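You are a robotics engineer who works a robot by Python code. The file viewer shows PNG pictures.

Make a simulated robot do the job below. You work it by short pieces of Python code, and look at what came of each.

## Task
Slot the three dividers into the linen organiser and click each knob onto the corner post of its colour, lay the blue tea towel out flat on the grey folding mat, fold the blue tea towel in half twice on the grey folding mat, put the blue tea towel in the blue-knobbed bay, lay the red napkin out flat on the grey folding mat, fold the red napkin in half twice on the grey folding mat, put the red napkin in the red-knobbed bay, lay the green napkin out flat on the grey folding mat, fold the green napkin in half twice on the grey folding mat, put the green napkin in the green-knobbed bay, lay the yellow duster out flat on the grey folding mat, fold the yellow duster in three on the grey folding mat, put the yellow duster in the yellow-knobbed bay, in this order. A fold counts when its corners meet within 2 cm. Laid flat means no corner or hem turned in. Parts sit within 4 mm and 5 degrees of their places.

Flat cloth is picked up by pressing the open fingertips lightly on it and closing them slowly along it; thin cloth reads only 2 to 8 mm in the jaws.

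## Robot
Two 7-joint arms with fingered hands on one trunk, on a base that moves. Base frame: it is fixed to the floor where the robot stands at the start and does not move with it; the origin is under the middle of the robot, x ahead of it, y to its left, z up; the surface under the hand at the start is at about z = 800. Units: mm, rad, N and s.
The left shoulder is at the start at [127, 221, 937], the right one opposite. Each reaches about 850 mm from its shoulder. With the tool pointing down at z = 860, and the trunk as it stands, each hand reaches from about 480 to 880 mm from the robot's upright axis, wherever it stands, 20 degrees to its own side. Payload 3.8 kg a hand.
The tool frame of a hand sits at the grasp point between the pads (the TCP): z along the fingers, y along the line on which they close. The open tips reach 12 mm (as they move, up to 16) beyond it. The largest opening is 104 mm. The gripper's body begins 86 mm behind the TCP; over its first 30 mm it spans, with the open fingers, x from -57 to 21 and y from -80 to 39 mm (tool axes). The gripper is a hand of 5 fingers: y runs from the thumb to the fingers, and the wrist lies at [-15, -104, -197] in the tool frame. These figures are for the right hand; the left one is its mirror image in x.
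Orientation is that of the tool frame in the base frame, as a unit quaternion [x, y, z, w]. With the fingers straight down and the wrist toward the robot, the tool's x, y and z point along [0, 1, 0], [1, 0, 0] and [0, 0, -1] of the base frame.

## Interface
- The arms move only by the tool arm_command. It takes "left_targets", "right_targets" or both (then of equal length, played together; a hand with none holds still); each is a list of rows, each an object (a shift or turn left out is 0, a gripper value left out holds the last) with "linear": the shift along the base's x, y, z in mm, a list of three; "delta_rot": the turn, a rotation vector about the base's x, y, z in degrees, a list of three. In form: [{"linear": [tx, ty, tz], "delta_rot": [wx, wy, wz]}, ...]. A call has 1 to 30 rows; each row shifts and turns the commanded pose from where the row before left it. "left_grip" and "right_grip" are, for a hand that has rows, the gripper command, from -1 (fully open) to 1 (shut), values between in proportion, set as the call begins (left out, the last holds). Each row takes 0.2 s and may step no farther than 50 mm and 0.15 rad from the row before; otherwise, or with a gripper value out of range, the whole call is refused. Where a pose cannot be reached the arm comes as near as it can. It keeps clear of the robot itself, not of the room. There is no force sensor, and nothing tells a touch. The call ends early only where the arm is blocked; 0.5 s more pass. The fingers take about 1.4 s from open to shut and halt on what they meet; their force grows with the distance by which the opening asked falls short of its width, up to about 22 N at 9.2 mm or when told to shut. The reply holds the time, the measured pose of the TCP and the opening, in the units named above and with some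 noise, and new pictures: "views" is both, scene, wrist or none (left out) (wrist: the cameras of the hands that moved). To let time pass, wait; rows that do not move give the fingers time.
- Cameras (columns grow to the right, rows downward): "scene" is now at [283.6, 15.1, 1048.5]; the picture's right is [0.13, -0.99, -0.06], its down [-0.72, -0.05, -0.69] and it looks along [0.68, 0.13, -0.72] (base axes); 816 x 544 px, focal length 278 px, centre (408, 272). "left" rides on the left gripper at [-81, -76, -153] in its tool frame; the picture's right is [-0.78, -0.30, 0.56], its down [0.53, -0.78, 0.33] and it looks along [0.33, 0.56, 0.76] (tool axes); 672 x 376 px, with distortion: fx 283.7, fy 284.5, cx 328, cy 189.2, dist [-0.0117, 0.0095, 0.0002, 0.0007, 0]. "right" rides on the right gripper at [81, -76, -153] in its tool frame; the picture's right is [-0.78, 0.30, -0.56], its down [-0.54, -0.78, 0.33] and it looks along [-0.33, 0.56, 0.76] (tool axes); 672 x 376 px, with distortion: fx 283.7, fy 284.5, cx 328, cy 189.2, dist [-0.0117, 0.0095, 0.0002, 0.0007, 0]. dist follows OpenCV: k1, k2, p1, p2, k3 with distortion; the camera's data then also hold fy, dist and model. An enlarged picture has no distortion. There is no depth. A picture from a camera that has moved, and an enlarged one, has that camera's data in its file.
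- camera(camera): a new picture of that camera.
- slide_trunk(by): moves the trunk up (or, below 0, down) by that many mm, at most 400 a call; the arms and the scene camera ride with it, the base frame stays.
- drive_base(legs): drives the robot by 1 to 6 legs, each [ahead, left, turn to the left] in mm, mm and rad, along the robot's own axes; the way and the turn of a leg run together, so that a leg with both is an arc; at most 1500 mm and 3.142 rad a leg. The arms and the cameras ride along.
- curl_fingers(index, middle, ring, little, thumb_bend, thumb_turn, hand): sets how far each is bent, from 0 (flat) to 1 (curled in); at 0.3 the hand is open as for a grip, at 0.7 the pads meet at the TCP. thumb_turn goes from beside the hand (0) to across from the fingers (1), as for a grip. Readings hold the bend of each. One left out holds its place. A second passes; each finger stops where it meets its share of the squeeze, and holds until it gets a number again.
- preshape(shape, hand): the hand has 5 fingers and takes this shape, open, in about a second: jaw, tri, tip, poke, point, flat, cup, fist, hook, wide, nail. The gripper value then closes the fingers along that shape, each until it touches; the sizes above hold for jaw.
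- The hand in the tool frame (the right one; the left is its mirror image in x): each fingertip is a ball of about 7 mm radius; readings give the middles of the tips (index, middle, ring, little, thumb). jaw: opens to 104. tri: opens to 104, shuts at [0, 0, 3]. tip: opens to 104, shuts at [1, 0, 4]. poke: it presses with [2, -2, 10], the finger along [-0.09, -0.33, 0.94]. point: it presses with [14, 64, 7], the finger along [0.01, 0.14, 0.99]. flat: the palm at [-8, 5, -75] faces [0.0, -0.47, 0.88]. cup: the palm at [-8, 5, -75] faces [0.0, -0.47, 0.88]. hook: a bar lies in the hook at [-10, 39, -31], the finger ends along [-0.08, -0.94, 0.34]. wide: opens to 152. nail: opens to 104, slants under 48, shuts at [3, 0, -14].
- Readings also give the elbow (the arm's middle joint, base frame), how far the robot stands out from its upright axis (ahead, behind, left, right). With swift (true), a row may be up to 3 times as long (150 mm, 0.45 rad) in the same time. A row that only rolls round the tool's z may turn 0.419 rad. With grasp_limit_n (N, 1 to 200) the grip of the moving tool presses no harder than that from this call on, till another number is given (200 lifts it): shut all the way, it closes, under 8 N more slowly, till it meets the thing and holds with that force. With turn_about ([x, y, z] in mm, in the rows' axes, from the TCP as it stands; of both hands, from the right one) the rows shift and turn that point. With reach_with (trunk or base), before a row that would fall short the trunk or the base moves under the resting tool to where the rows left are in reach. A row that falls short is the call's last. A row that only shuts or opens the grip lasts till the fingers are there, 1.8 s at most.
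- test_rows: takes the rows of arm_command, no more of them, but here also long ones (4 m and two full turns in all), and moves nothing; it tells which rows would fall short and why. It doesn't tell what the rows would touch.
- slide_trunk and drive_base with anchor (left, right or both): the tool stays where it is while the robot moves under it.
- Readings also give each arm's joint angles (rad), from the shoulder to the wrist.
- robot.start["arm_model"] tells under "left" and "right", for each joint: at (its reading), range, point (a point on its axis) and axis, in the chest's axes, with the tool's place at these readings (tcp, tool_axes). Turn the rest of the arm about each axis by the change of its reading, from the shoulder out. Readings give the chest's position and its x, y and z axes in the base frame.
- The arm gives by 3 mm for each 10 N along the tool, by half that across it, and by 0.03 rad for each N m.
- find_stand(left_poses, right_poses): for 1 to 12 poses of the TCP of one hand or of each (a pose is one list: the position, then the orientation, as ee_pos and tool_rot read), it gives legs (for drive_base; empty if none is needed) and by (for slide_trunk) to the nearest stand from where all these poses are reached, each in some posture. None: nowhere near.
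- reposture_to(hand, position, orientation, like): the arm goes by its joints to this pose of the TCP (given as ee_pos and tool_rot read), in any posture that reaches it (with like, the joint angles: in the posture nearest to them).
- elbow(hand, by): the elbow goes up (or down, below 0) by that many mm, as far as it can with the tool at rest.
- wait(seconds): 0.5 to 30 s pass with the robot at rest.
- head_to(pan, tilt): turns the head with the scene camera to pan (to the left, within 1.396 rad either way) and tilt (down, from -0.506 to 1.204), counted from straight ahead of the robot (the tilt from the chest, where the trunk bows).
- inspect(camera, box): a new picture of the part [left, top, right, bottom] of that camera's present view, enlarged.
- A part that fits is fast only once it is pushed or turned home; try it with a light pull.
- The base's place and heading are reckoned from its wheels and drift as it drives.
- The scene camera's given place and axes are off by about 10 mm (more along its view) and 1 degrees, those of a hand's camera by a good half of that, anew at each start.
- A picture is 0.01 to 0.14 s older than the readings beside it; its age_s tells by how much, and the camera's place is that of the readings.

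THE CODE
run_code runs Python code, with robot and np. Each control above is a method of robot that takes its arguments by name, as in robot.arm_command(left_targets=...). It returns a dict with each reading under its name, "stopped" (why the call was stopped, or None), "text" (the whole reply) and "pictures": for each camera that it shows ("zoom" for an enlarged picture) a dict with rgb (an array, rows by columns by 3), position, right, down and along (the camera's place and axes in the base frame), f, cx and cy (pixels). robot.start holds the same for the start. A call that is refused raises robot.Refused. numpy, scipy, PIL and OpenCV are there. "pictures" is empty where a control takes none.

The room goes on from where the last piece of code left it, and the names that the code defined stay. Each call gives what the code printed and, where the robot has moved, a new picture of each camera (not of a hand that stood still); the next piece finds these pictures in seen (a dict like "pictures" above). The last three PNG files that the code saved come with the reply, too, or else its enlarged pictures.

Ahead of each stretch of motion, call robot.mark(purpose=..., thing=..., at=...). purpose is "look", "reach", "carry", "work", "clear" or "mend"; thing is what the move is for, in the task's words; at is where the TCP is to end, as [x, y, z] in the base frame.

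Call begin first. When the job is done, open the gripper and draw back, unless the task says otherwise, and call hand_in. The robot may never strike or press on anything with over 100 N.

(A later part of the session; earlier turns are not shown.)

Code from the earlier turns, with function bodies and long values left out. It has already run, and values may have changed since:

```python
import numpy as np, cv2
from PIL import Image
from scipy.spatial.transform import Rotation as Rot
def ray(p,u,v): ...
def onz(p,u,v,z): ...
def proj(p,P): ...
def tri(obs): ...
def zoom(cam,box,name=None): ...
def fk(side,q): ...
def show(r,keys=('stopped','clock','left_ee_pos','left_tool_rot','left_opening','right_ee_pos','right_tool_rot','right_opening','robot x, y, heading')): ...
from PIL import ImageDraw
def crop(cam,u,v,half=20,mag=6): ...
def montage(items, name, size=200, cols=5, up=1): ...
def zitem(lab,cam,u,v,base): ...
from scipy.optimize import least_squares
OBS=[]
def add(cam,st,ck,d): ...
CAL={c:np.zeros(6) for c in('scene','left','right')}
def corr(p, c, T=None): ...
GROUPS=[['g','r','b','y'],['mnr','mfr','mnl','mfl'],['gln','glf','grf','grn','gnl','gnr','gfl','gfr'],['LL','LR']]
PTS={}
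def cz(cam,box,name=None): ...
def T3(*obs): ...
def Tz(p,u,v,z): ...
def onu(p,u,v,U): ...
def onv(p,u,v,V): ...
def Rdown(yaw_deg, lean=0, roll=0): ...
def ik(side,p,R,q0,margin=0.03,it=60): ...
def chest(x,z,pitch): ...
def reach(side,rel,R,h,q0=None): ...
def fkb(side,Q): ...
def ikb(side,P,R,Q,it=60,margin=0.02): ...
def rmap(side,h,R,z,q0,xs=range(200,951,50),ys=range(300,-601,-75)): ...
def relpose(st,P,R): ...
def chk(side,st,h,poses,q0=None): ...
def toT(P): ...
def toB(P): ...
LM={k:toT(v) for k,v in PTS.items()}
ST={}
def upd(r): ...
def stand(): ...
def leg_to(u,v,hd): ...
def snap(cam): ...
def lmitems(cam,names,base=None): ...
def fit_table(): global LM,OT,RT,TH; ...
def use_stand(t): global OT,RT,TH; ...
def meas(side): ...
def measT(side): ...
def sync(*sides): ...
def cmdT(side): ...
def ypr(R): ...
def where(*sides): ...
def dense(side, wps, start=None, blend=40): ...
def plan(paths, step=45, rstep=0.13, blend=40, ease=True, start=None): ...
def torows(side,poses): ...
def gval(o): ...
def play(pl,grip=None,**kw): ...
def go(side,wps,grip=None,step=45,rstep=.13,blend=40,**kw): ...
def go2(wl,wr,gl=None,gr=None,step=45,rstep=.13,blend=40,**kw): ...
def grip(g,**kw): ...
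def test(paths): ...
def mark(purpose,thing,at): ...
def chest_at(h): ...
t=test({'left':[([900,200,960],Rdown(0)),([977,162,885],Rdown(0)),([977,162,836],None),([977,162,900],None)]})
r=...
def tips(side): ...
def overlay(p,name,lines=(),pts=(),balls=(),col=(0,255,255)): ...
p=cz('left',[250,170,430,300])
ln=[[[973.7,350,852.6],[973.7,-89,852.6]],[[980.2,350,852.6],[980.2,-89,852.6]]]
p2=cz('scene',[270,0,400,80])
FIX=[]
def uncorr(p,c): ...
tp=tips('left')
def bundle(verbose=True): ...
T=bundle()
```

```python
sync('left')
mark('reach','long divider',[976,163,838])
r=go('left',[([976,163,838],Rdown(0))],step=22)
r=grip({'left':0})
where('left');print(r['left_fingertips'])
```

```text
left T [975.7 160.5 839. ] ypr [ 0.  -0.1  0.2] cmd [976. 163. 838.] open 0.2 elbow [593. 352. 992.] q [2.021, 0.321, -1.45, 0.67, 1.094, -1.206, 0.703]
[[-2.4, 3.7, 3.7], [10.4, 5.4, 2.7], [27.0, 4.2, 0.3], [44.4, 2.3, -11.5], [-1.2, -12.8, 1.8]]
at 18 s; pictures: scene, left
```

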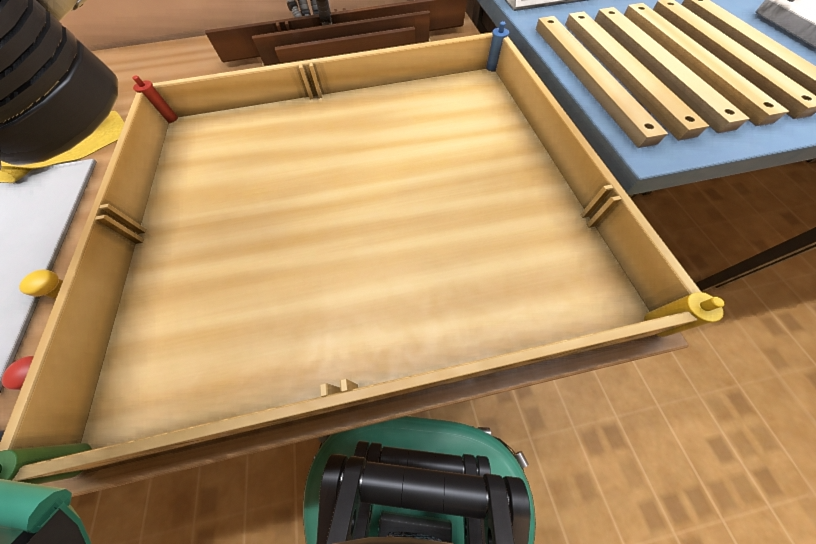

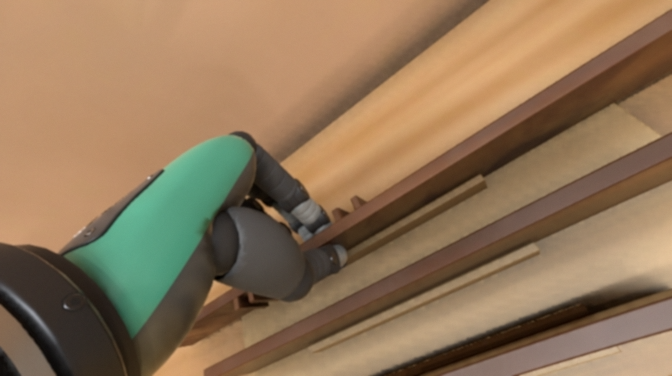

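```python
ln=[[[972.7,352,854],[972.7,-87,854]],[[979.2,352,854],[979.2,-87,854]]]
p=cz('left',[230,150,430,310]);overlay(p,'o1.png',ln,balls=[(t,7) for t in tips('left')])
p2=cz('scene',[190,0,480,120]);overlay(p2,'o2.png',ln,balls=[(t,7) for t in tips('left')])
p3=cz('right',[0,0,280,150]);overlay(p3,'o3.png',ln)
print(ST['left_bend'],ST['chest position'],ST['robot x, y, heading'])
```

```text
[0.7, 0.71, 0.7, 0.71, 0.66, 1.0] [246.6, 113.2, 982.1] [182.4, 156.3, -0.606]
at 18 s; pictures: o1.png, o2.png, o3.png
```

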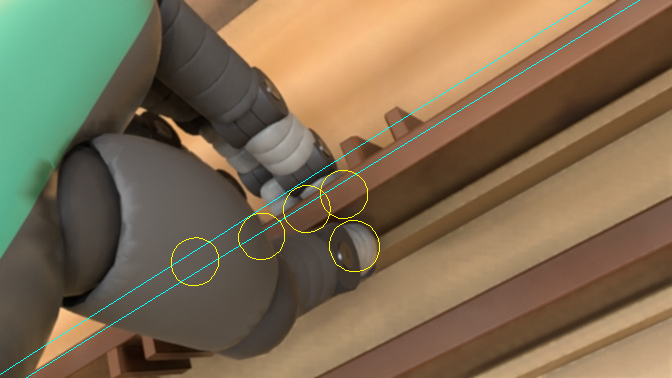

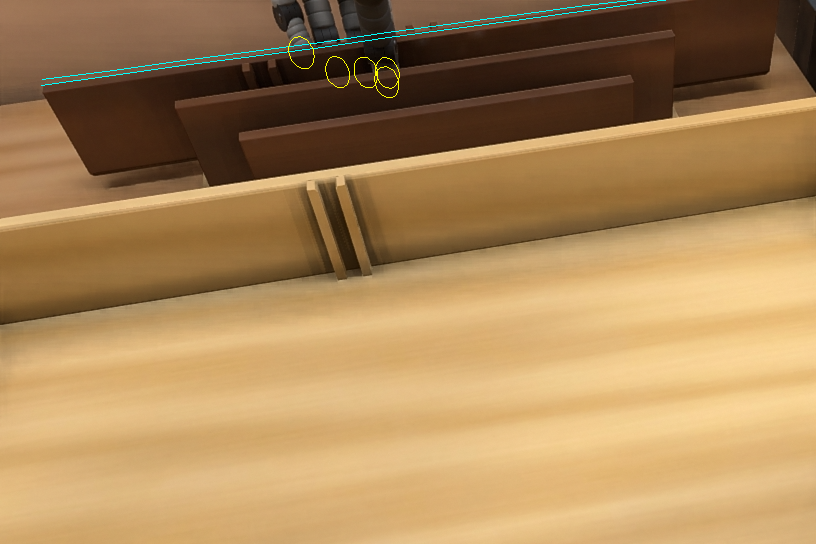

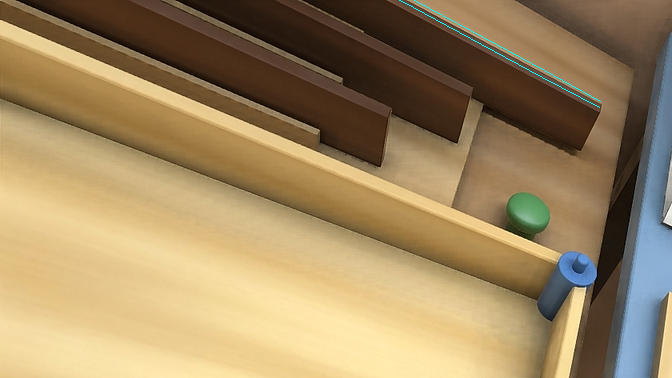

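```python
mark('carry','long divider',[740,190,930])
pl1=plan({'left':[([977,163,865],None)]},step=12)
pl2=plan({'left':[([970,163,925],None),([740,190,930],Rdown(45))]},step=40,start={'left':pl1['left'][-1]})
r=play({'left':pl1['left']+pl2['left']})
where('left');print(r['left_fingertips'])
```

```text
left T [740.1 189.2 930.1] ypr [45.4  0.3  0.3] cmd [740. 190. 930.] open 0.0 elbow [ 568.  437. 1082.] q [2.398, 0.595, -1.682, 1.667, 1.375, -2.019, 2.009]
[[-6.9, 6.8, 4.8], [11.2, 5.4, 4.2], [28.3, 2.8, -0.9], [41.3, 1.9, -12.4], [-2.1, -10.7, 2.9]]
at 21 s; pictures: scene, left
```

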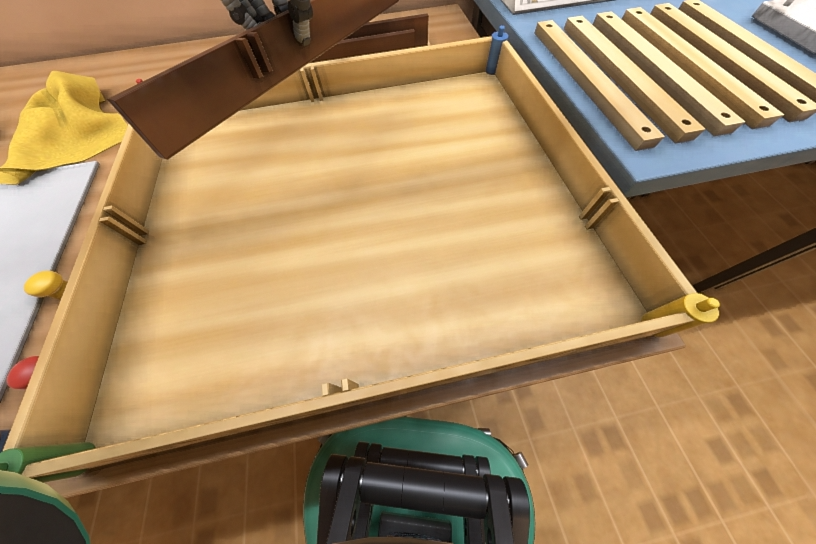

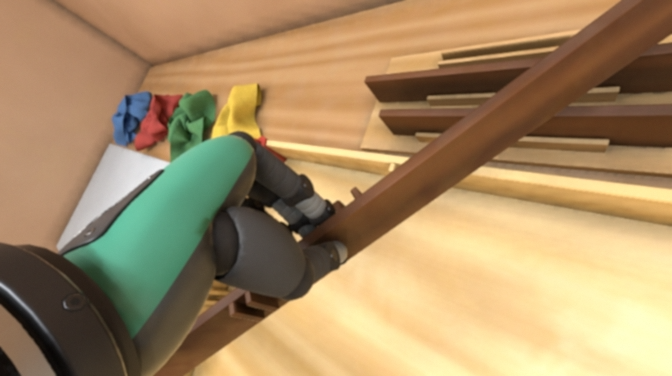

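```python
mark('carry','long divider',[576,196,905])
r=upd(robot.slide_trunk(by=100,anchor='left'));sync();where();print(r['chest position'],r['trunk travel left (down, up)'])
t=test({'left':[([576,196,905],Rdown(84)),([576,196,838],Rdown(90))]})
```

```text
left T [740.5 188.3 929.8] ypr [45.5  0.1  0.5] cmd [740.5 188.3 929.8] open 0.0 elbow [ 543.  429. 1161.] q [2.086, 0.532, -1.866, 1.58, 1.276, -1.772, 2.072]
right T [ 586.6 -123.5 1157. ] ypr [-17.9  -0.2   0.1] cmd [ 586.6 -123.5 1157. ] open 103.6 elbow [ 280. -272. 1154.] q [2.0, 0.756, -1.047, 1.712, -1.848, 1.829, -2.3]
[207.7, 140.0, 1098.3] [-176.0, 281.0]
every row is in reach
at 23 s; pictures: scene, right
```

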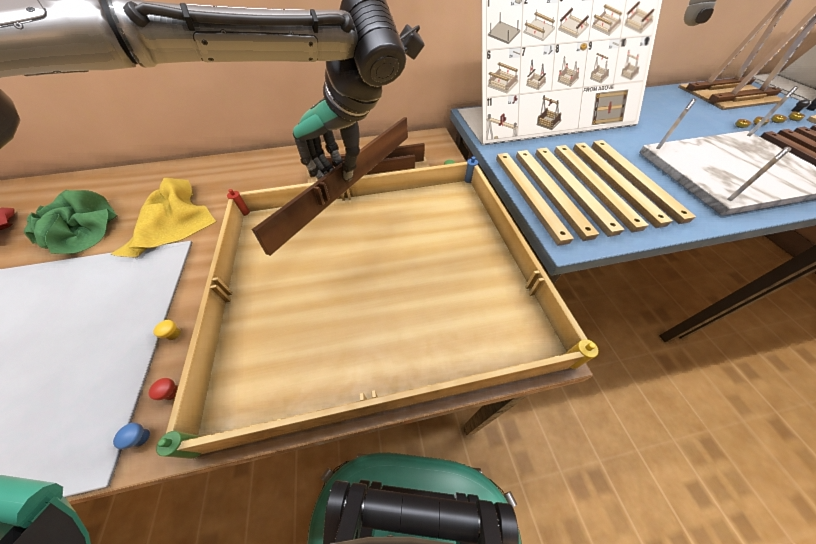

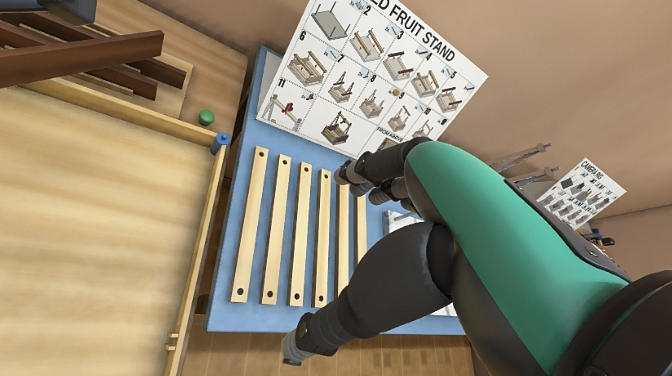

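```python
g1=cz('scene',[220,200,300,265]);g2=cz('scene',[360,105,440,160]);g3=snap('left')
Image.fromarray(g1['rgb']).save('o1.png');Image.fromarray(g2['rgb']).save('o2.png');Image.fromarray(g3['rgb']).resize((1344,752),Image.BICUBIC).save('o3.png')
```

```text
at 23 s; pictures: o1.png, o2.png, o3.png
```

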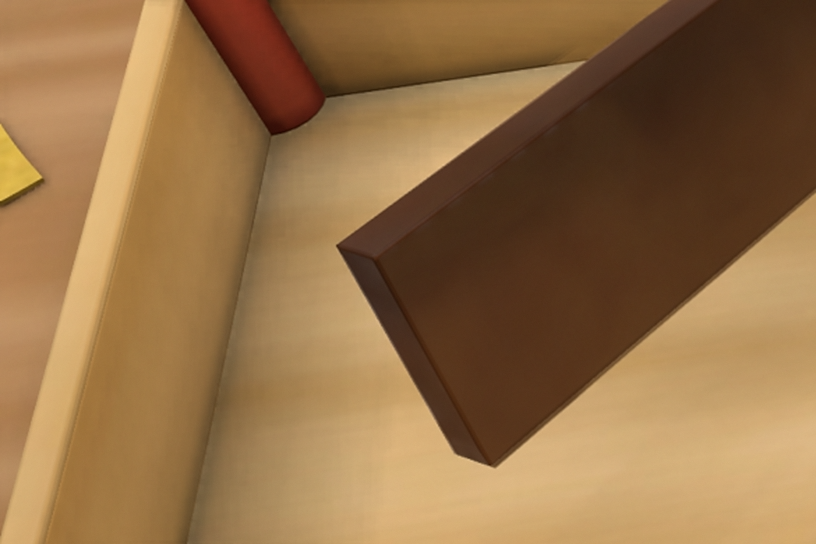

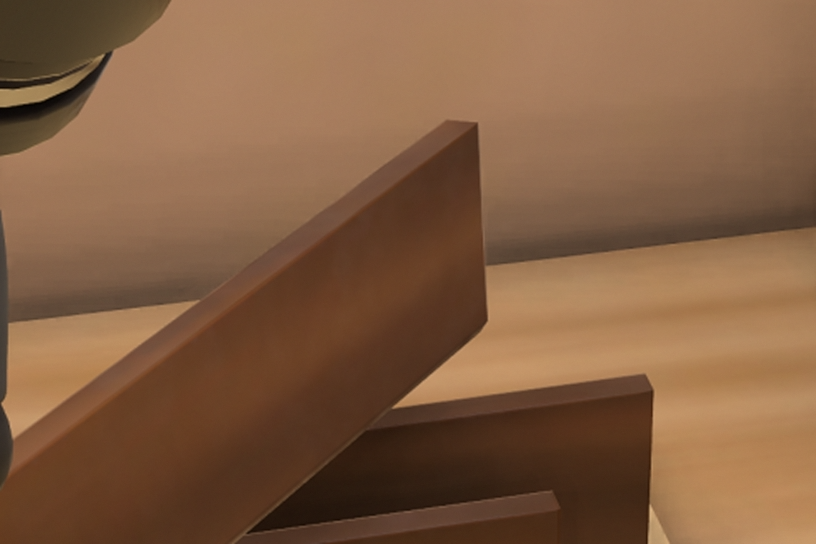

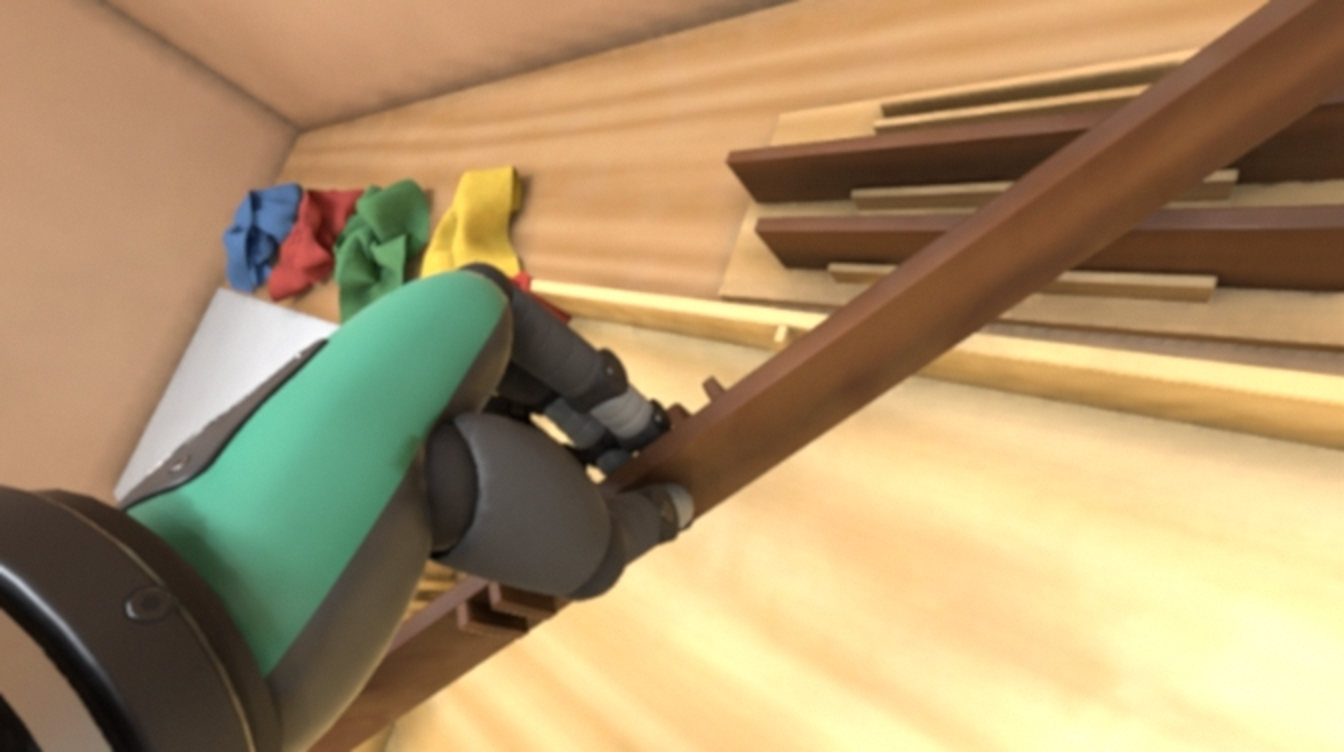

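```python
def fit_obj(pobs,eobs,P0_,R0_,free=None,prior=None):
    # pobs: (pic,u,v,local); eobs: (pic,u,v,localA,localB); pose in table axes
    def pose(x): return P0_+x[:3],Rot.from_rotvec(x[3:6]/200).as_matrix()@R0_
    def res(x):
        P,R=pose(x);out=[];sc=np.ones(3)+ (x[6:9]/100 if free else 0)
        for p,u,v,l in pobs:
            X=toB(P+R@(np.array(l,float)*sc));o,d=ray(p,u,v);e=(X-o)-d*((X-o)@d);out+=list(e)
        for p,u,v,a,b in eobs:
            A_=toB(P+R@(np.array(a,float)*sc));B_=toB(P+R@(np.array(b,float)*sc));o,d=ray(p,u,v);n=np.cross(d,B_-A_);n/=np.linalg.norm(n);out.append((A_-o)@n)
        out+=list(x[:6]/(prior if prior is not None else 100))
        if free: out+=list(x[6:9]/np.array(free))
        return np.array(out)
    so=least_squares(res,np.zeros(9 if free else 6));P,R=pose(so.x)
    print('fit rms',np.sqrt((so.fun**2).mean()).round(2),'max',np.abs(so.fun).max().round(2),'P',P.round(1),'zyx',Rot.from_matrix(R).as_euler('ZYX',degrees=True).round(2),so.x[6:] if free else '')
    return P,R
def Rz(a): return Rot.from_euler('z',a,degrees=True).as_matrix()
t_,l_,h_=3.3,219.6,43.5
po=[(g1,337,246,(t_,l_,0)),(g1,379,260,(-t_,l_,0)),(g1,494,467,(-t_,l_,-h_)),(g1,456,453,(t_,l_,-h_)),(g2,447,120,(t_,-l_,0)),(g2,478,123,(-t_,-l_,0)),(g2,487,321,(-t_,-l_,-h_))]
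eo=[(g3,u/2,v/2,(t_,l_,0),(t_,-l_,0)) for u,v in((1272,0),(800,338),(400,627))]+[(g3,u/2,v/2,(-t_,l_,-h_),(-t_,-l_,-h_)) for u,v in((1343,84),(700,515))]
Pd,Rd=fit_obj(po,eo,np.array([760,170,946.]),Rz(51),free=[20,.3,5])
ph,Rh=measT('left');REL=(Rh.T@(Pd-ph),Rh.T@Rd);print(REL[0])
def hand_for(Pobj,Robj,rel=None):
    rel=rel or REL;Rh=Robj@rel[1].T;return np.array(Pobj,float)-Rh@rel[0],Rh
mid=(LM['gn']+LM['gf'])/2
H=hand_for([mid[0],mid[1],854],Rz(90));print(H[0],ypr(H[1]))
```

```text
fit rms 0.26 max 0.62 P [766.  169.3 939.7] zyx [52.84  4.29  5.6 ] [12.42  0.05 -1.41]
[-31.41   4.32 -10.16]
[579.25 196.49 841.04] [83.12  5.07 -4.56]
at 23 s; pictures: none, as the robot has not moved
```

```python
H1_=hand_for([mid[0],mid[1],912],Rz(90))
t=test({'left':[H1_,H]})
if not any('short' in k for k in t):
    r=go('left',[([640,195,925],Rot.from_rotvec(.7*Rot.from_matrix(H1_[1]@Rh.T).as_rotvec()).as_matrix()@Rh),H1_],step=35,rstep=.1)
    where('left');print(r['left_fingertips'])
```

```text
every row is in reach
left T [577.6 195.3 897.4] ypr [82.9  5.1 -4.8] cmd [579.2 196.5 899. ] open 0.0 elbow [ 483.  341. 1279.] q [2.532, 0.138, -2.367, 1.883, 2.072, -1.588, 3.012]
[[-6.9, 5.4, 4.8], [10.1, 4.3, 3.8], [27.7, 4.1, 0.1], [42.0, 2.9, -12.2], [-1.4, -10.7, 2.5]]
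at 25 s; pictures: scene, left
```

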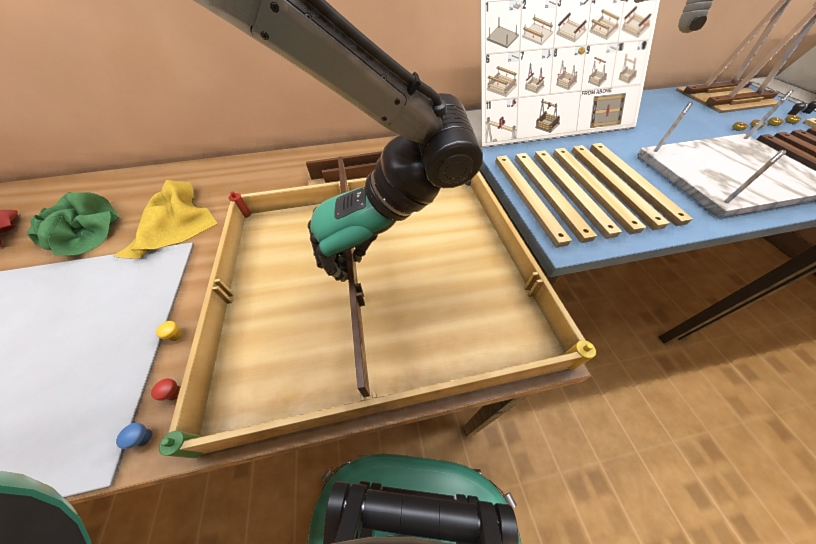

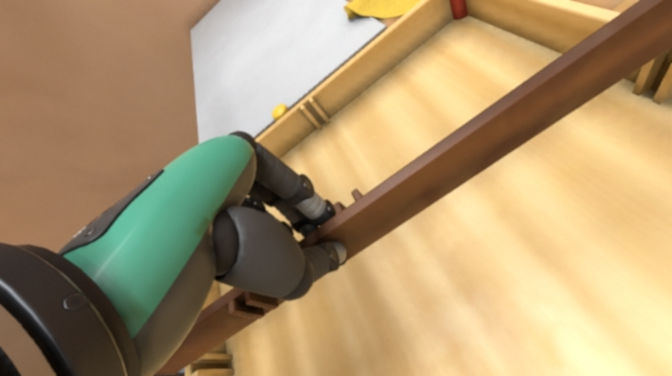

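```python
def box(P,R,t,l,h):
    c=lambda a,b,z:P+R@np.array([a*t,b*l,-z*h])
    return [[c(1,1,0),c(1,-1,0),c(-1,-1,0),c(-1,1,0),c(1,1,0)],[c(1,1,1),c(1,-1,1),c(-1,-1,1),c(-1,1,1),c(1,1,1)]]+[[c(a,b,0),c(a,b,1)] for a in(1,-1) for b in(1,-1)]
t_,l_,h_=3.6,219.6,43
ph,Rh=measT('left');Pd=ph+Rh@REL[0];Rd=Rh@REL[1]
ribs=[LM[k] for k in('gnl','gnr','gfl','gfr')]
g1=cz('scene',[320,355,410,415]);g2=cz('scene',[300,148,390,208]);g3=snap('left')
overlay(g1,'o1.png',pts=ribs);overlay(g2,'o2.png',pts=ribs)
g4=cz('left',[150,270,310,376]);overlay(g4,'o3.png',box(Pd,Rd,t_,l_,h_),pts=ribs)
```

```text
at 25 s; pictures: o1.png, o2.png, o3.png
```

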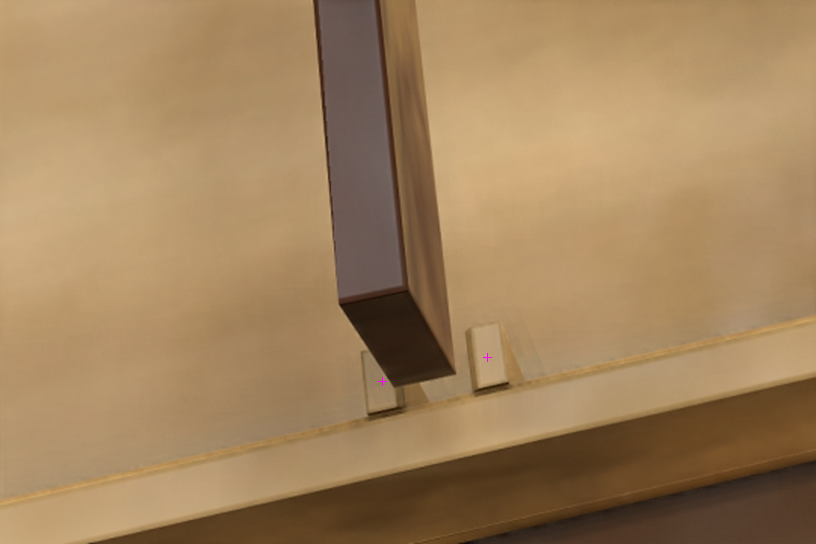

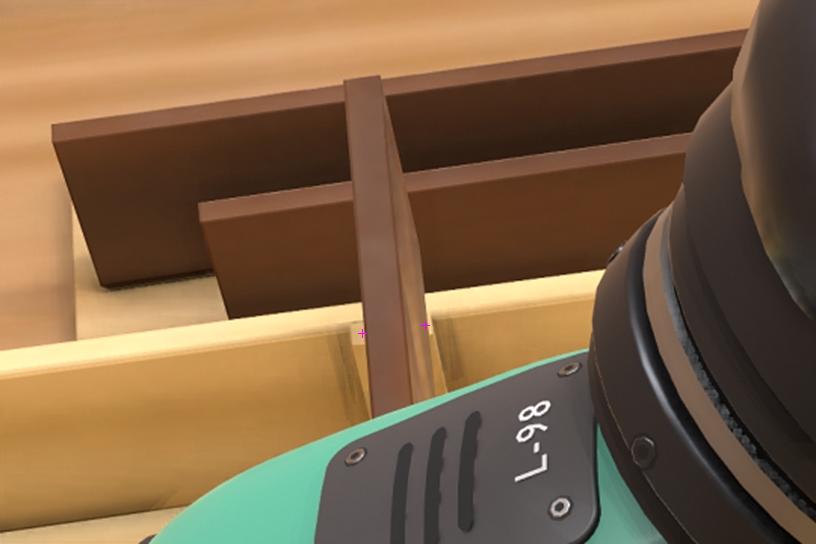

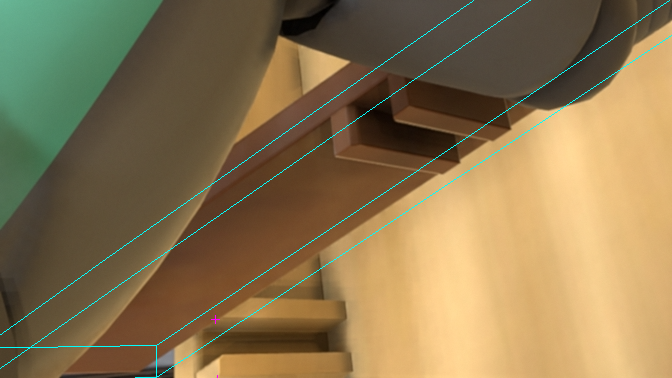

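```python
g5=cz('left',[520,0,672,120]);overlay(g5,'o1.png',pts=ribs)
g6=cz('left',[300,150,440,270]);overlay(g6,'o2.png',pts=ribs)
g7=cz('right',[0,0,200,150]);overlay(g7,'o3.png',pts=ribs)
```

```text
at 25 s; pictures: o1.png, o2.png, o3.png
```

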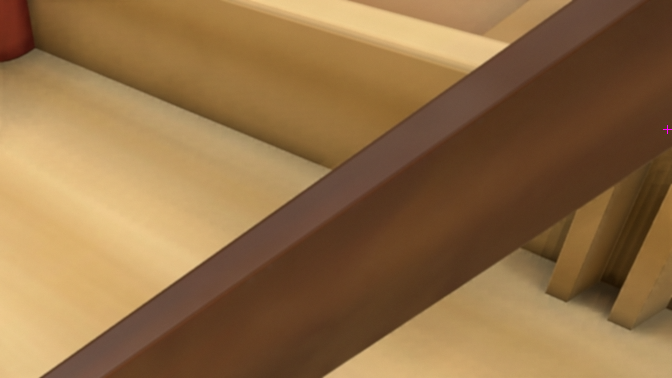

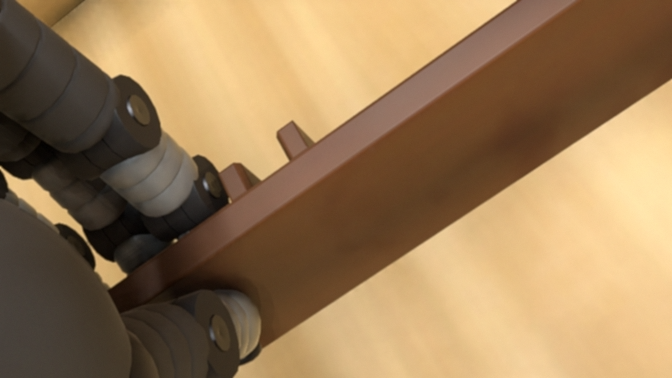

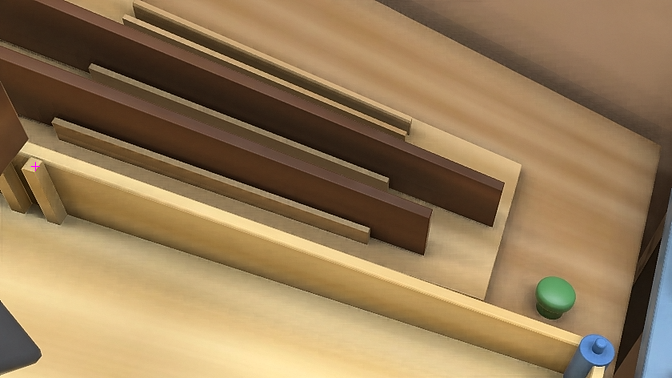

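```python
po=[(g1,338,303,(t_,l_,0)),(g1,408,290,(-t_,l_,0)),(g1,455,375,(-t_,l_,-h_)),(g1,394,387,(t_,l_,-h_)),(g2,343,80,(t_,-l_,0)),(g2,380,76,(-t_,-l_,0)),(g7,28,138,(-t_,-l_,-h_))]
TB=((t_,l_,0),(t_,-l_,0));BF=((-t_,l_,-h_),(-t_,-l_,-h_))
eo=[(g5,572,0,*TB),(g5,43,377,*TB),(g5,671,147,*BF),(g5,324,377,*BF),(g6,520,0,*TB),(g6,671,78,*BF),(g6,265,346,*BF),(g4,290,107,*TB),(g4,400,208,*BF),(g4,250,297,*BF)]
Pd,Rd=fit_obj(po,eo,Pd,Rd,free=[20,.3,5])
for b in(1,-1): print('bottom end',Pd+Rd@[0,b*l_,-h_])
print('near wall inner top edge',Tz(g1,200,453,854),Tz(g1,700,342,854),' outer',Tz(g1,300,497,854))
print('near ribs',Tz(g1,403,408,853.2),Tz(g1,475,389,853.2),Tz(g1,369,414,853.2),Tz(g1,508,384,853.2))
print('far wall inner top',Tz(g2,200,346,854),Tz(g2,520,304,854),Tz(g7,200,225,854))
print(ribs)
```

```text
fit rms 0.48 max 1.41 P [606.2 193.5 916.8] zyx [89.39  0.48 -0.14] [10.93 -0.07 -4.42]
bottom end [386.71 195.46 873.3 ]
bottom end [825.88 190.76 874.36]
near wall inner top edge [389.56 227.68 854.  ] [389.33 160.55 854.  ]  outer [381.49 215.21 854.  ]
near ribs [389.65 200.87 853.2 ] [390.   191.15 853.2 ] [389.86 205.4  853.2 ] [389.69 186.73 853.2 ]
far wall inner top [828.89 240.76 854.  ] [828.44 165.85 854.  ] [824.37 122.68 854.  ]
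[array([393.58, 203.15, 853.21]), array([393.64, 188.94, 853.19]), array([826.19, 203.29, 853.24]), array([826.26, 188.61, 853.24])]
at 25 s; pictures: none, as the robot has not moved
```

```python
t_,l_,h_=4.0,219.4,41.5
sync('left');ph,Rh=measT('left');REL=(Rh.T@(Pd-ph),Rh.T@Rd)
def Rtilt(a): return Rot.from_euler('y',a,degrees=True).as_matrix()@Rz(90)   # a>0: far end lower
def by_corner(C,R,loc): return hand_for(np.array(C,float)-R@np.array(loc,float),R)
FAR=(0,-l_,-h_)
mark('work','long divider',[580,196,840])
Hh=by_corner([826,196,857],Rtilt(2),FAR);print(Hh[0],ypr(Hh[1]))
r=go('left',[Hh],step=8,rstep=.02);where('left')
ph,Rh=measT('left');Pd=ph+Rh@REL[0];Rd=Rh@REL[1]
for b in(1,-1): print('bottom end',Pd+Rd@[0,b*l_,-h_])
def views():
    global g1,g2,g5,g7
    g1=cz('scene',[320,355,410,415]);g2=cz('scene',[300,148,390,208]);g5=cz('left',[540,0,672,120]);g7=cz('right',[0,30,112,93])
    bx=box(Pd,Rd,t_,l_,h_);ims=[]
    for g in(g1,g2,g5,g7):
        overlay(g,'tmp.png',bx,pts=ribs);ims.append(Image.open('tmp.png').copy())
    ims[0].save('o1.png');ims[1].save('o2.png');im=Image.new('RGB',(672,756));im.paste(ims[2],(0,0));im.paste(ims[3],(0,378));im.save('o3.png')
views()
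```

```text
[578.83 197.67 887.8 ] [83.31  5.35 -2.59]
left T [578.6 199.9 888.4] ypr [83.4  5.3 -2.5] cmd [578.8 197.7 887.8] open 0.0 elbow [ 496.  347. 1267.] q [2.471, 0.173, -2.346, 1.859, 2.047, -1.625, 3.007]
bottom end [387.2  197.83 873.13]
bottom end [825.71 198.68 857.32]
at 26 s; pictures: scene, left, o1.png, o2.png, o3.png
```

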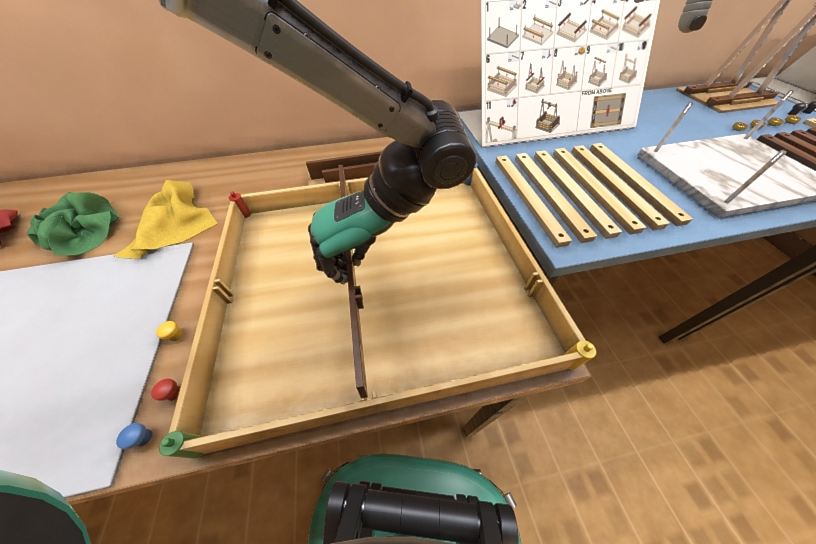

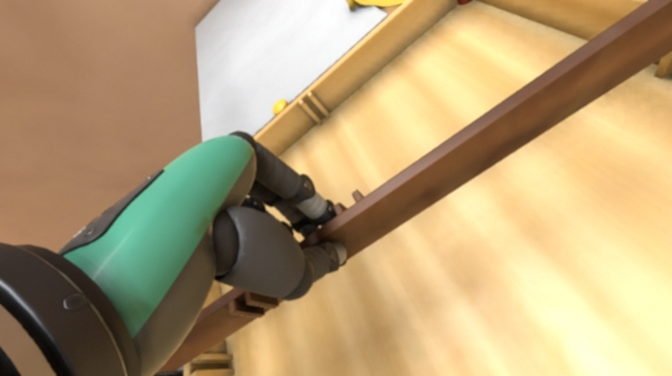

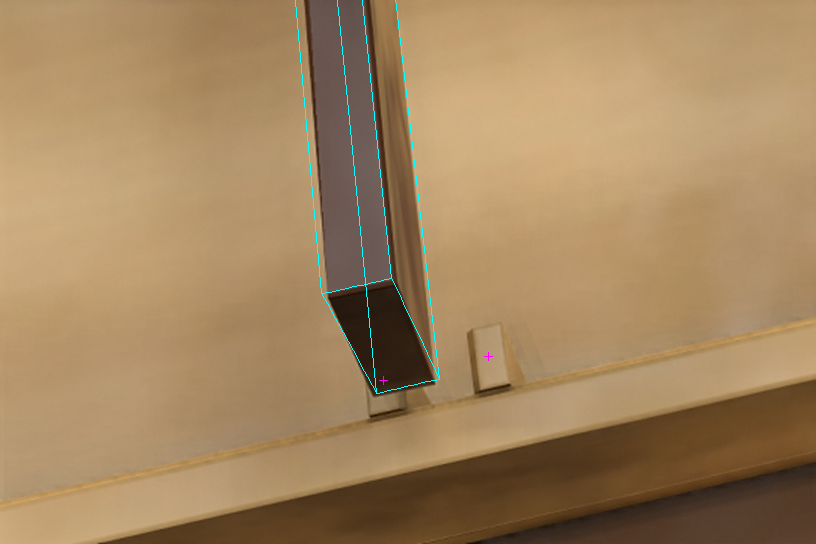

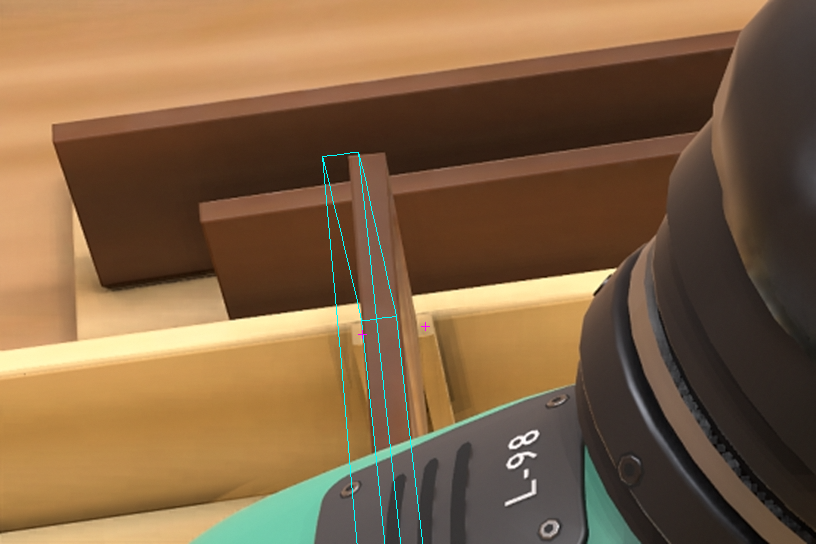

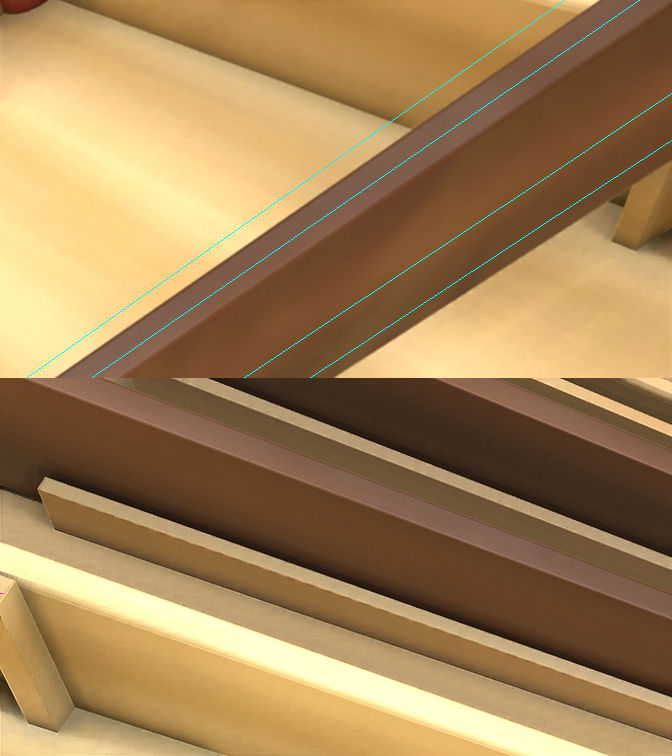

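```python
TB=((t_,l_,0),(t_,-l_,0));BF=((-t_,l_,-h_),(-t_,-l_,-h_))
po=[(g1,330,297,(t_,l_,0)),(g1,394,283,(-t_,l_,0)),(g1,435,384,(-t_,l_,-h_)),(g1,374,396,(t_,l_,-h_)),(g2,349,156,(t_,-l_,0)),(g2,385,153,(-t_,-l_,0))]
eo=[(g5,604,0,*TB),(g5,62,377,*TB),(g5,671,163,*BF),(g5,337,377,*BF),(g2,427,425,*BF)]
Pd,Rd=fit_obj(po,eo,Pd,Rd,free=[10,.1,3])
for b in(1,-1): print('bottom end',Pd+Rd@[0,b*l_,-h_])
print(ST['left_fingertips'])
g2=cz('scene',[320,155,375,205]);overlay(g2,'o2.png',box(Pd,Rd,t_,l_,h_),pts=ribs)
Image.fromarray(g2['rgb']).save('o1.png')
g7=cz('right',[0,0,112,100]);overlay(g7,'o3.png',box(Pd,Rd,t_,l_,h_),pts=ribs)
```

```text
fit rms 0.18 max 0.53 P [607.1 195.1 907.2] zyx [89.43 -1.55  2.22] [-2.42 -0.01 -0.86]
bottom end [386.3  198.24 874.25]
bottom end [824.75 194.32 857.27]
[[-7.5, 6.6, 4.8], [10.1, 4.3, 3.8], [26.8, 3.6, -1.1], [41.6, 1.9, -13.3], [-0.9, -11.9, 3.5]]
at 26 s; pictures: o2.png, o1.png, o3.png
```

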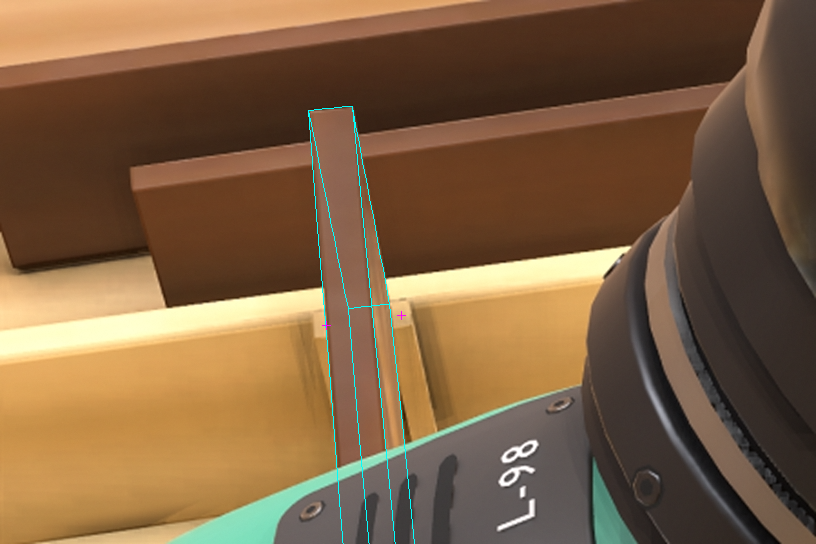

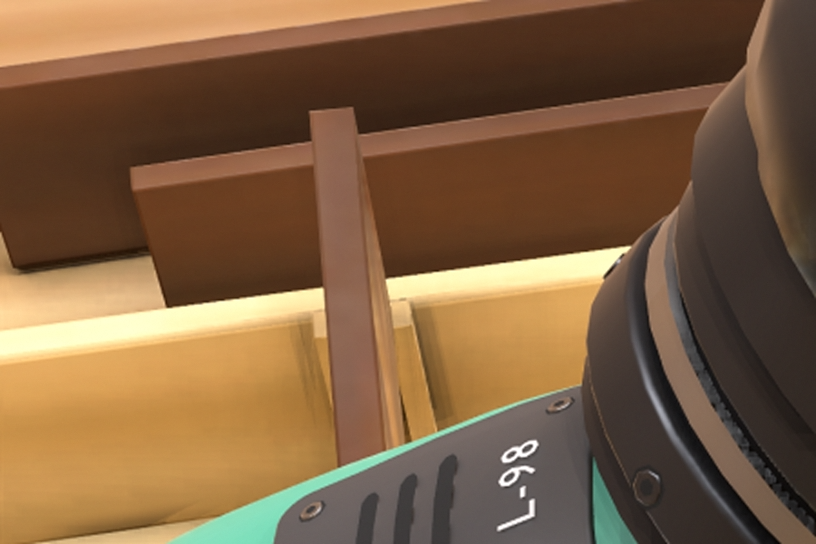

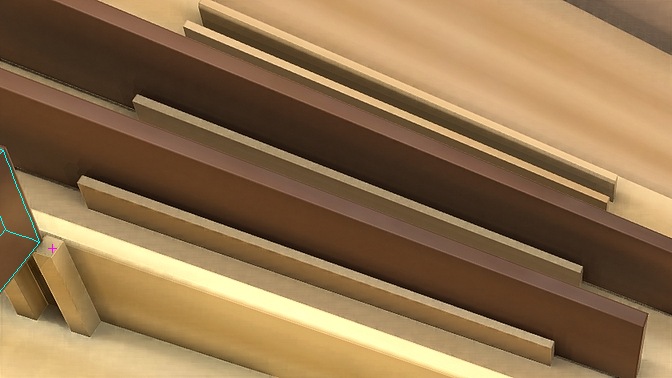

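```python
def delta(side,Pcur,Rcur,Ptar,Rtar):
    # commanded pose that takes an object from (Pcur,Rcur) to (Ptar,Rtar)
    p,R=cmdT(side);dR=Rtar@Rcur.T;return np.array(Ptar,float)+dR@(p-Pcur),dR@R
def at_corner(C,R,loc): return np.array(C,float)-R@np.array(loc,float),R
Rt=Rtilt(2.2)
w1=delta('left',Pd,Rd,*at_corner([826,196,856],Rt,FAR));w2=delta('left',Pd,Rd,*at_corner([826,196,844],Rt,FAR))
ph,Rh=measT('left');REL=(Rh.T@(Pd-ph),Rh.T@Rd)
r=play({'left':[w1,w1]+plan({'left':[w2]},step=4,start={'left':w1})['left']});where('left')
ph,Rh=measT('left');Pd=ph+Rh@REL[0];Rd=Rh@REL[1]
for b in(1,-1): print('bottom end',Pd+Rd@[0,b*l_,-h_])
def views():
    global g1,g2,g5,g7
    g1=cz('scene',[320,355,410,415]);g2=cz('scene',[300,148,390,208]);g5=cz('left',[540,0,672,120]);g7=cz('right',[0,20,112,83])
    bx=box(Pd,Rd,t_,l_,h_);ims=[]
    for g in(g1,g2,g5,g7):
        overlay(g,'tmp.png',bx,pts=ribs);ims.append(Image.open('tmp.png').copy())
    ims[0].save('o1.png');ims[1].save('o2.png');im=Image.new('RGB',(672,756));im.paste(ims[2],(0,0));im.paste(ims[3],(0,378));im.save('o3.png')
views()
```

```text
left T [581.6 201.  876.4] ypr [83.9  4.  -2.8] cmd [580.  197.7 874.4] open 0.0 elbow [ 495.  345. 1260.] q [2.466, 0.169, -2.372, 1.866, 2.044, -1.576, 3.019]
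bottom end [389.36 197.57 861.83]
bottom end [827.87 196.54 845.99]
at 28 s; pictures: scene, left, o1.png, o2.png, o3.png
```

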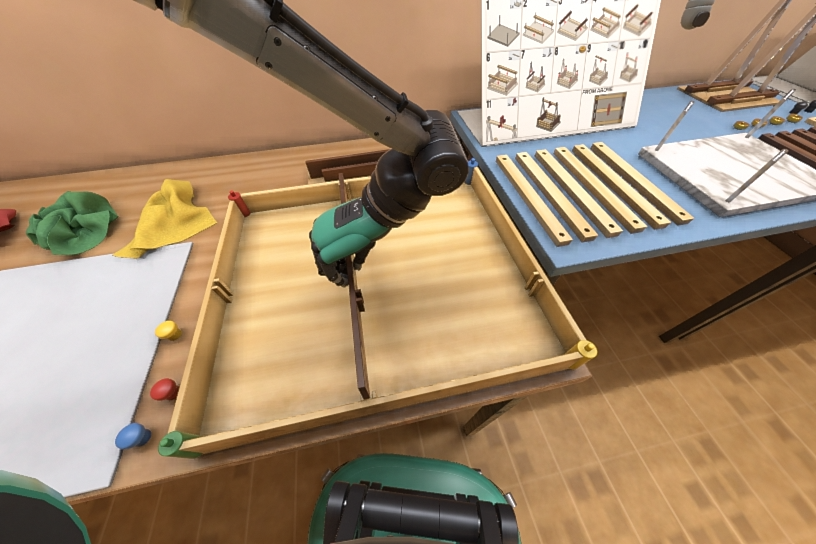

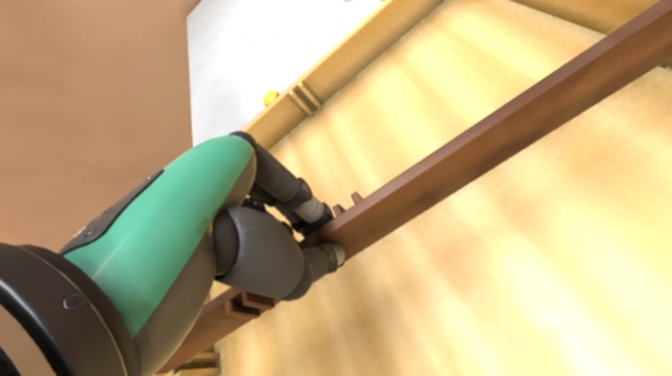

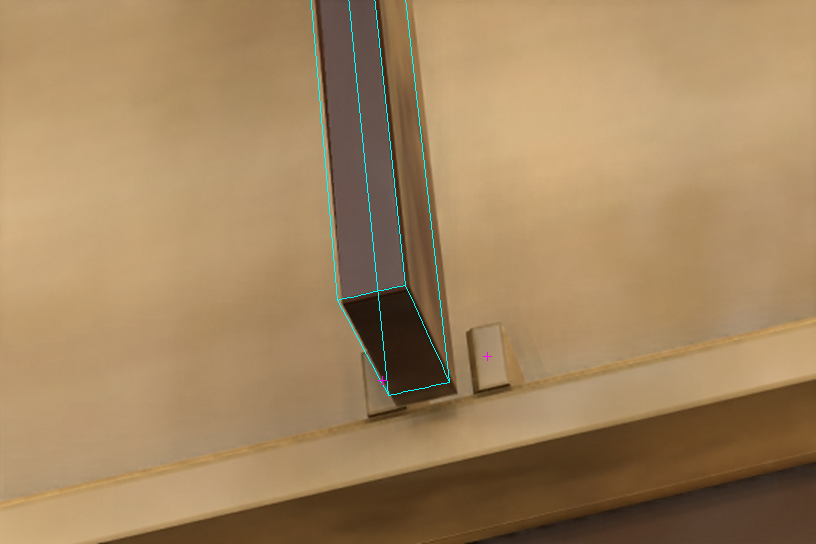

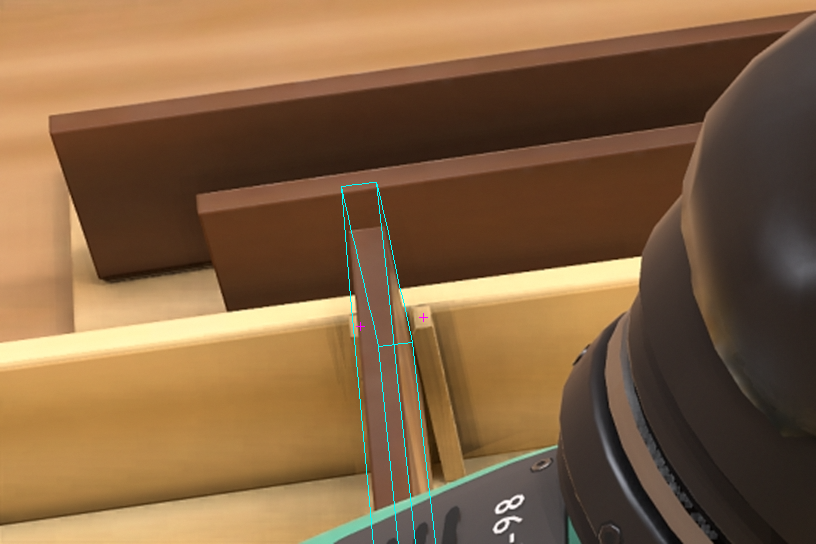

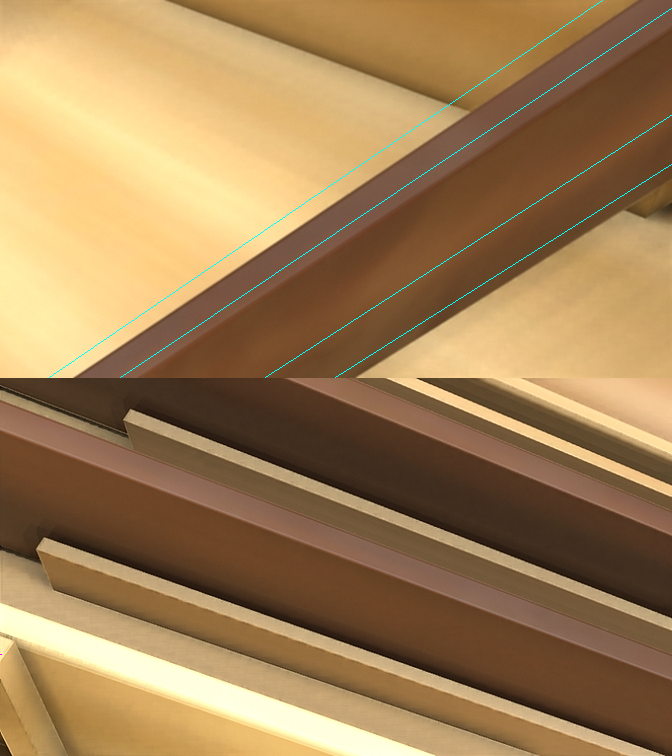

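```python
po=[(g1,341,302,(t_,l_,0)),(g1,406,288,(-t_,l_,0)),(g1,457,393,(-t_,l_,-h_)),(g1,396,405,(t_,l_,-h_)),(g2,352,231,(t_,-l_,0)),(g2,387,227,(-t_,-l_,0))]
eo=[(g5,642,0,*TB),(g5,74,377,*TB),(g5,671,181,*BF),(g5,355,377,*BF),(g2,431,490,*BF)]
Pd,Rd=fit_obj(po,eo,Pd,Rd,free=[10,.1,3])
for b in(1,-1): print('bottom end',Pd+Rd@[0,b*l_,-h_],'top',Pd+Rd@[0,b*l_,0])
```

```text
fit rms 0.31 max 0.74 P [606.7 196.2 896.2] zyx [90.09 -0.17  4.49] [-2.48 -0.01 -1.83]
bottom end [384.75 195.93 872.  ] top [388.   195.81 913.37]
bottom end [822.2  196.74 837.65] top [825.45 196.62 879.02]
at 28 s; pictures: none, as the robot has not moved
```

```python
w1=delta('left',Pd,Rd,*at_corner([827,196.3,838],Rtilt(4.3),FAR));w2=delta('left',Pd,Rd,*at_corner([829,196,839],Rtilt(2.3),FAR))
print(w2[0],ypr(w2[1]))
ph,Rh=measT('left');REL=(Rh.T@(Pd-ph),Rh.T@Rd)
r=go('left',[w1,w2],step=4,rstep=.015,blend=0);where('left')
ph,Rh=measT('left');Pd=ph+Rh@REL[0];Rd=Rh@REL[1]
for b in(1,-1): print('bottom end',Pd+Rd@[0,b*l_,-h_])
views()
```

```text
[585.62 197.48 866.48] [83.95  3.88 -4.97]
left T [584.7 200.2 867.6] ypr [84.   3.8 -4.5] cmd [585.6 197.5 866.5] open 0.0 elbow [ 481.  326. 1272.] q [2.517, 0.091, -2.449, 1.871, 2.091, -1.477, 3.009]
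bottom end [388.04 194.87 857.59]
bottom end [826.29 195.92 835.79]
at 30 s; pictures: scene, left, o1.png, o2.png, o3.png
```

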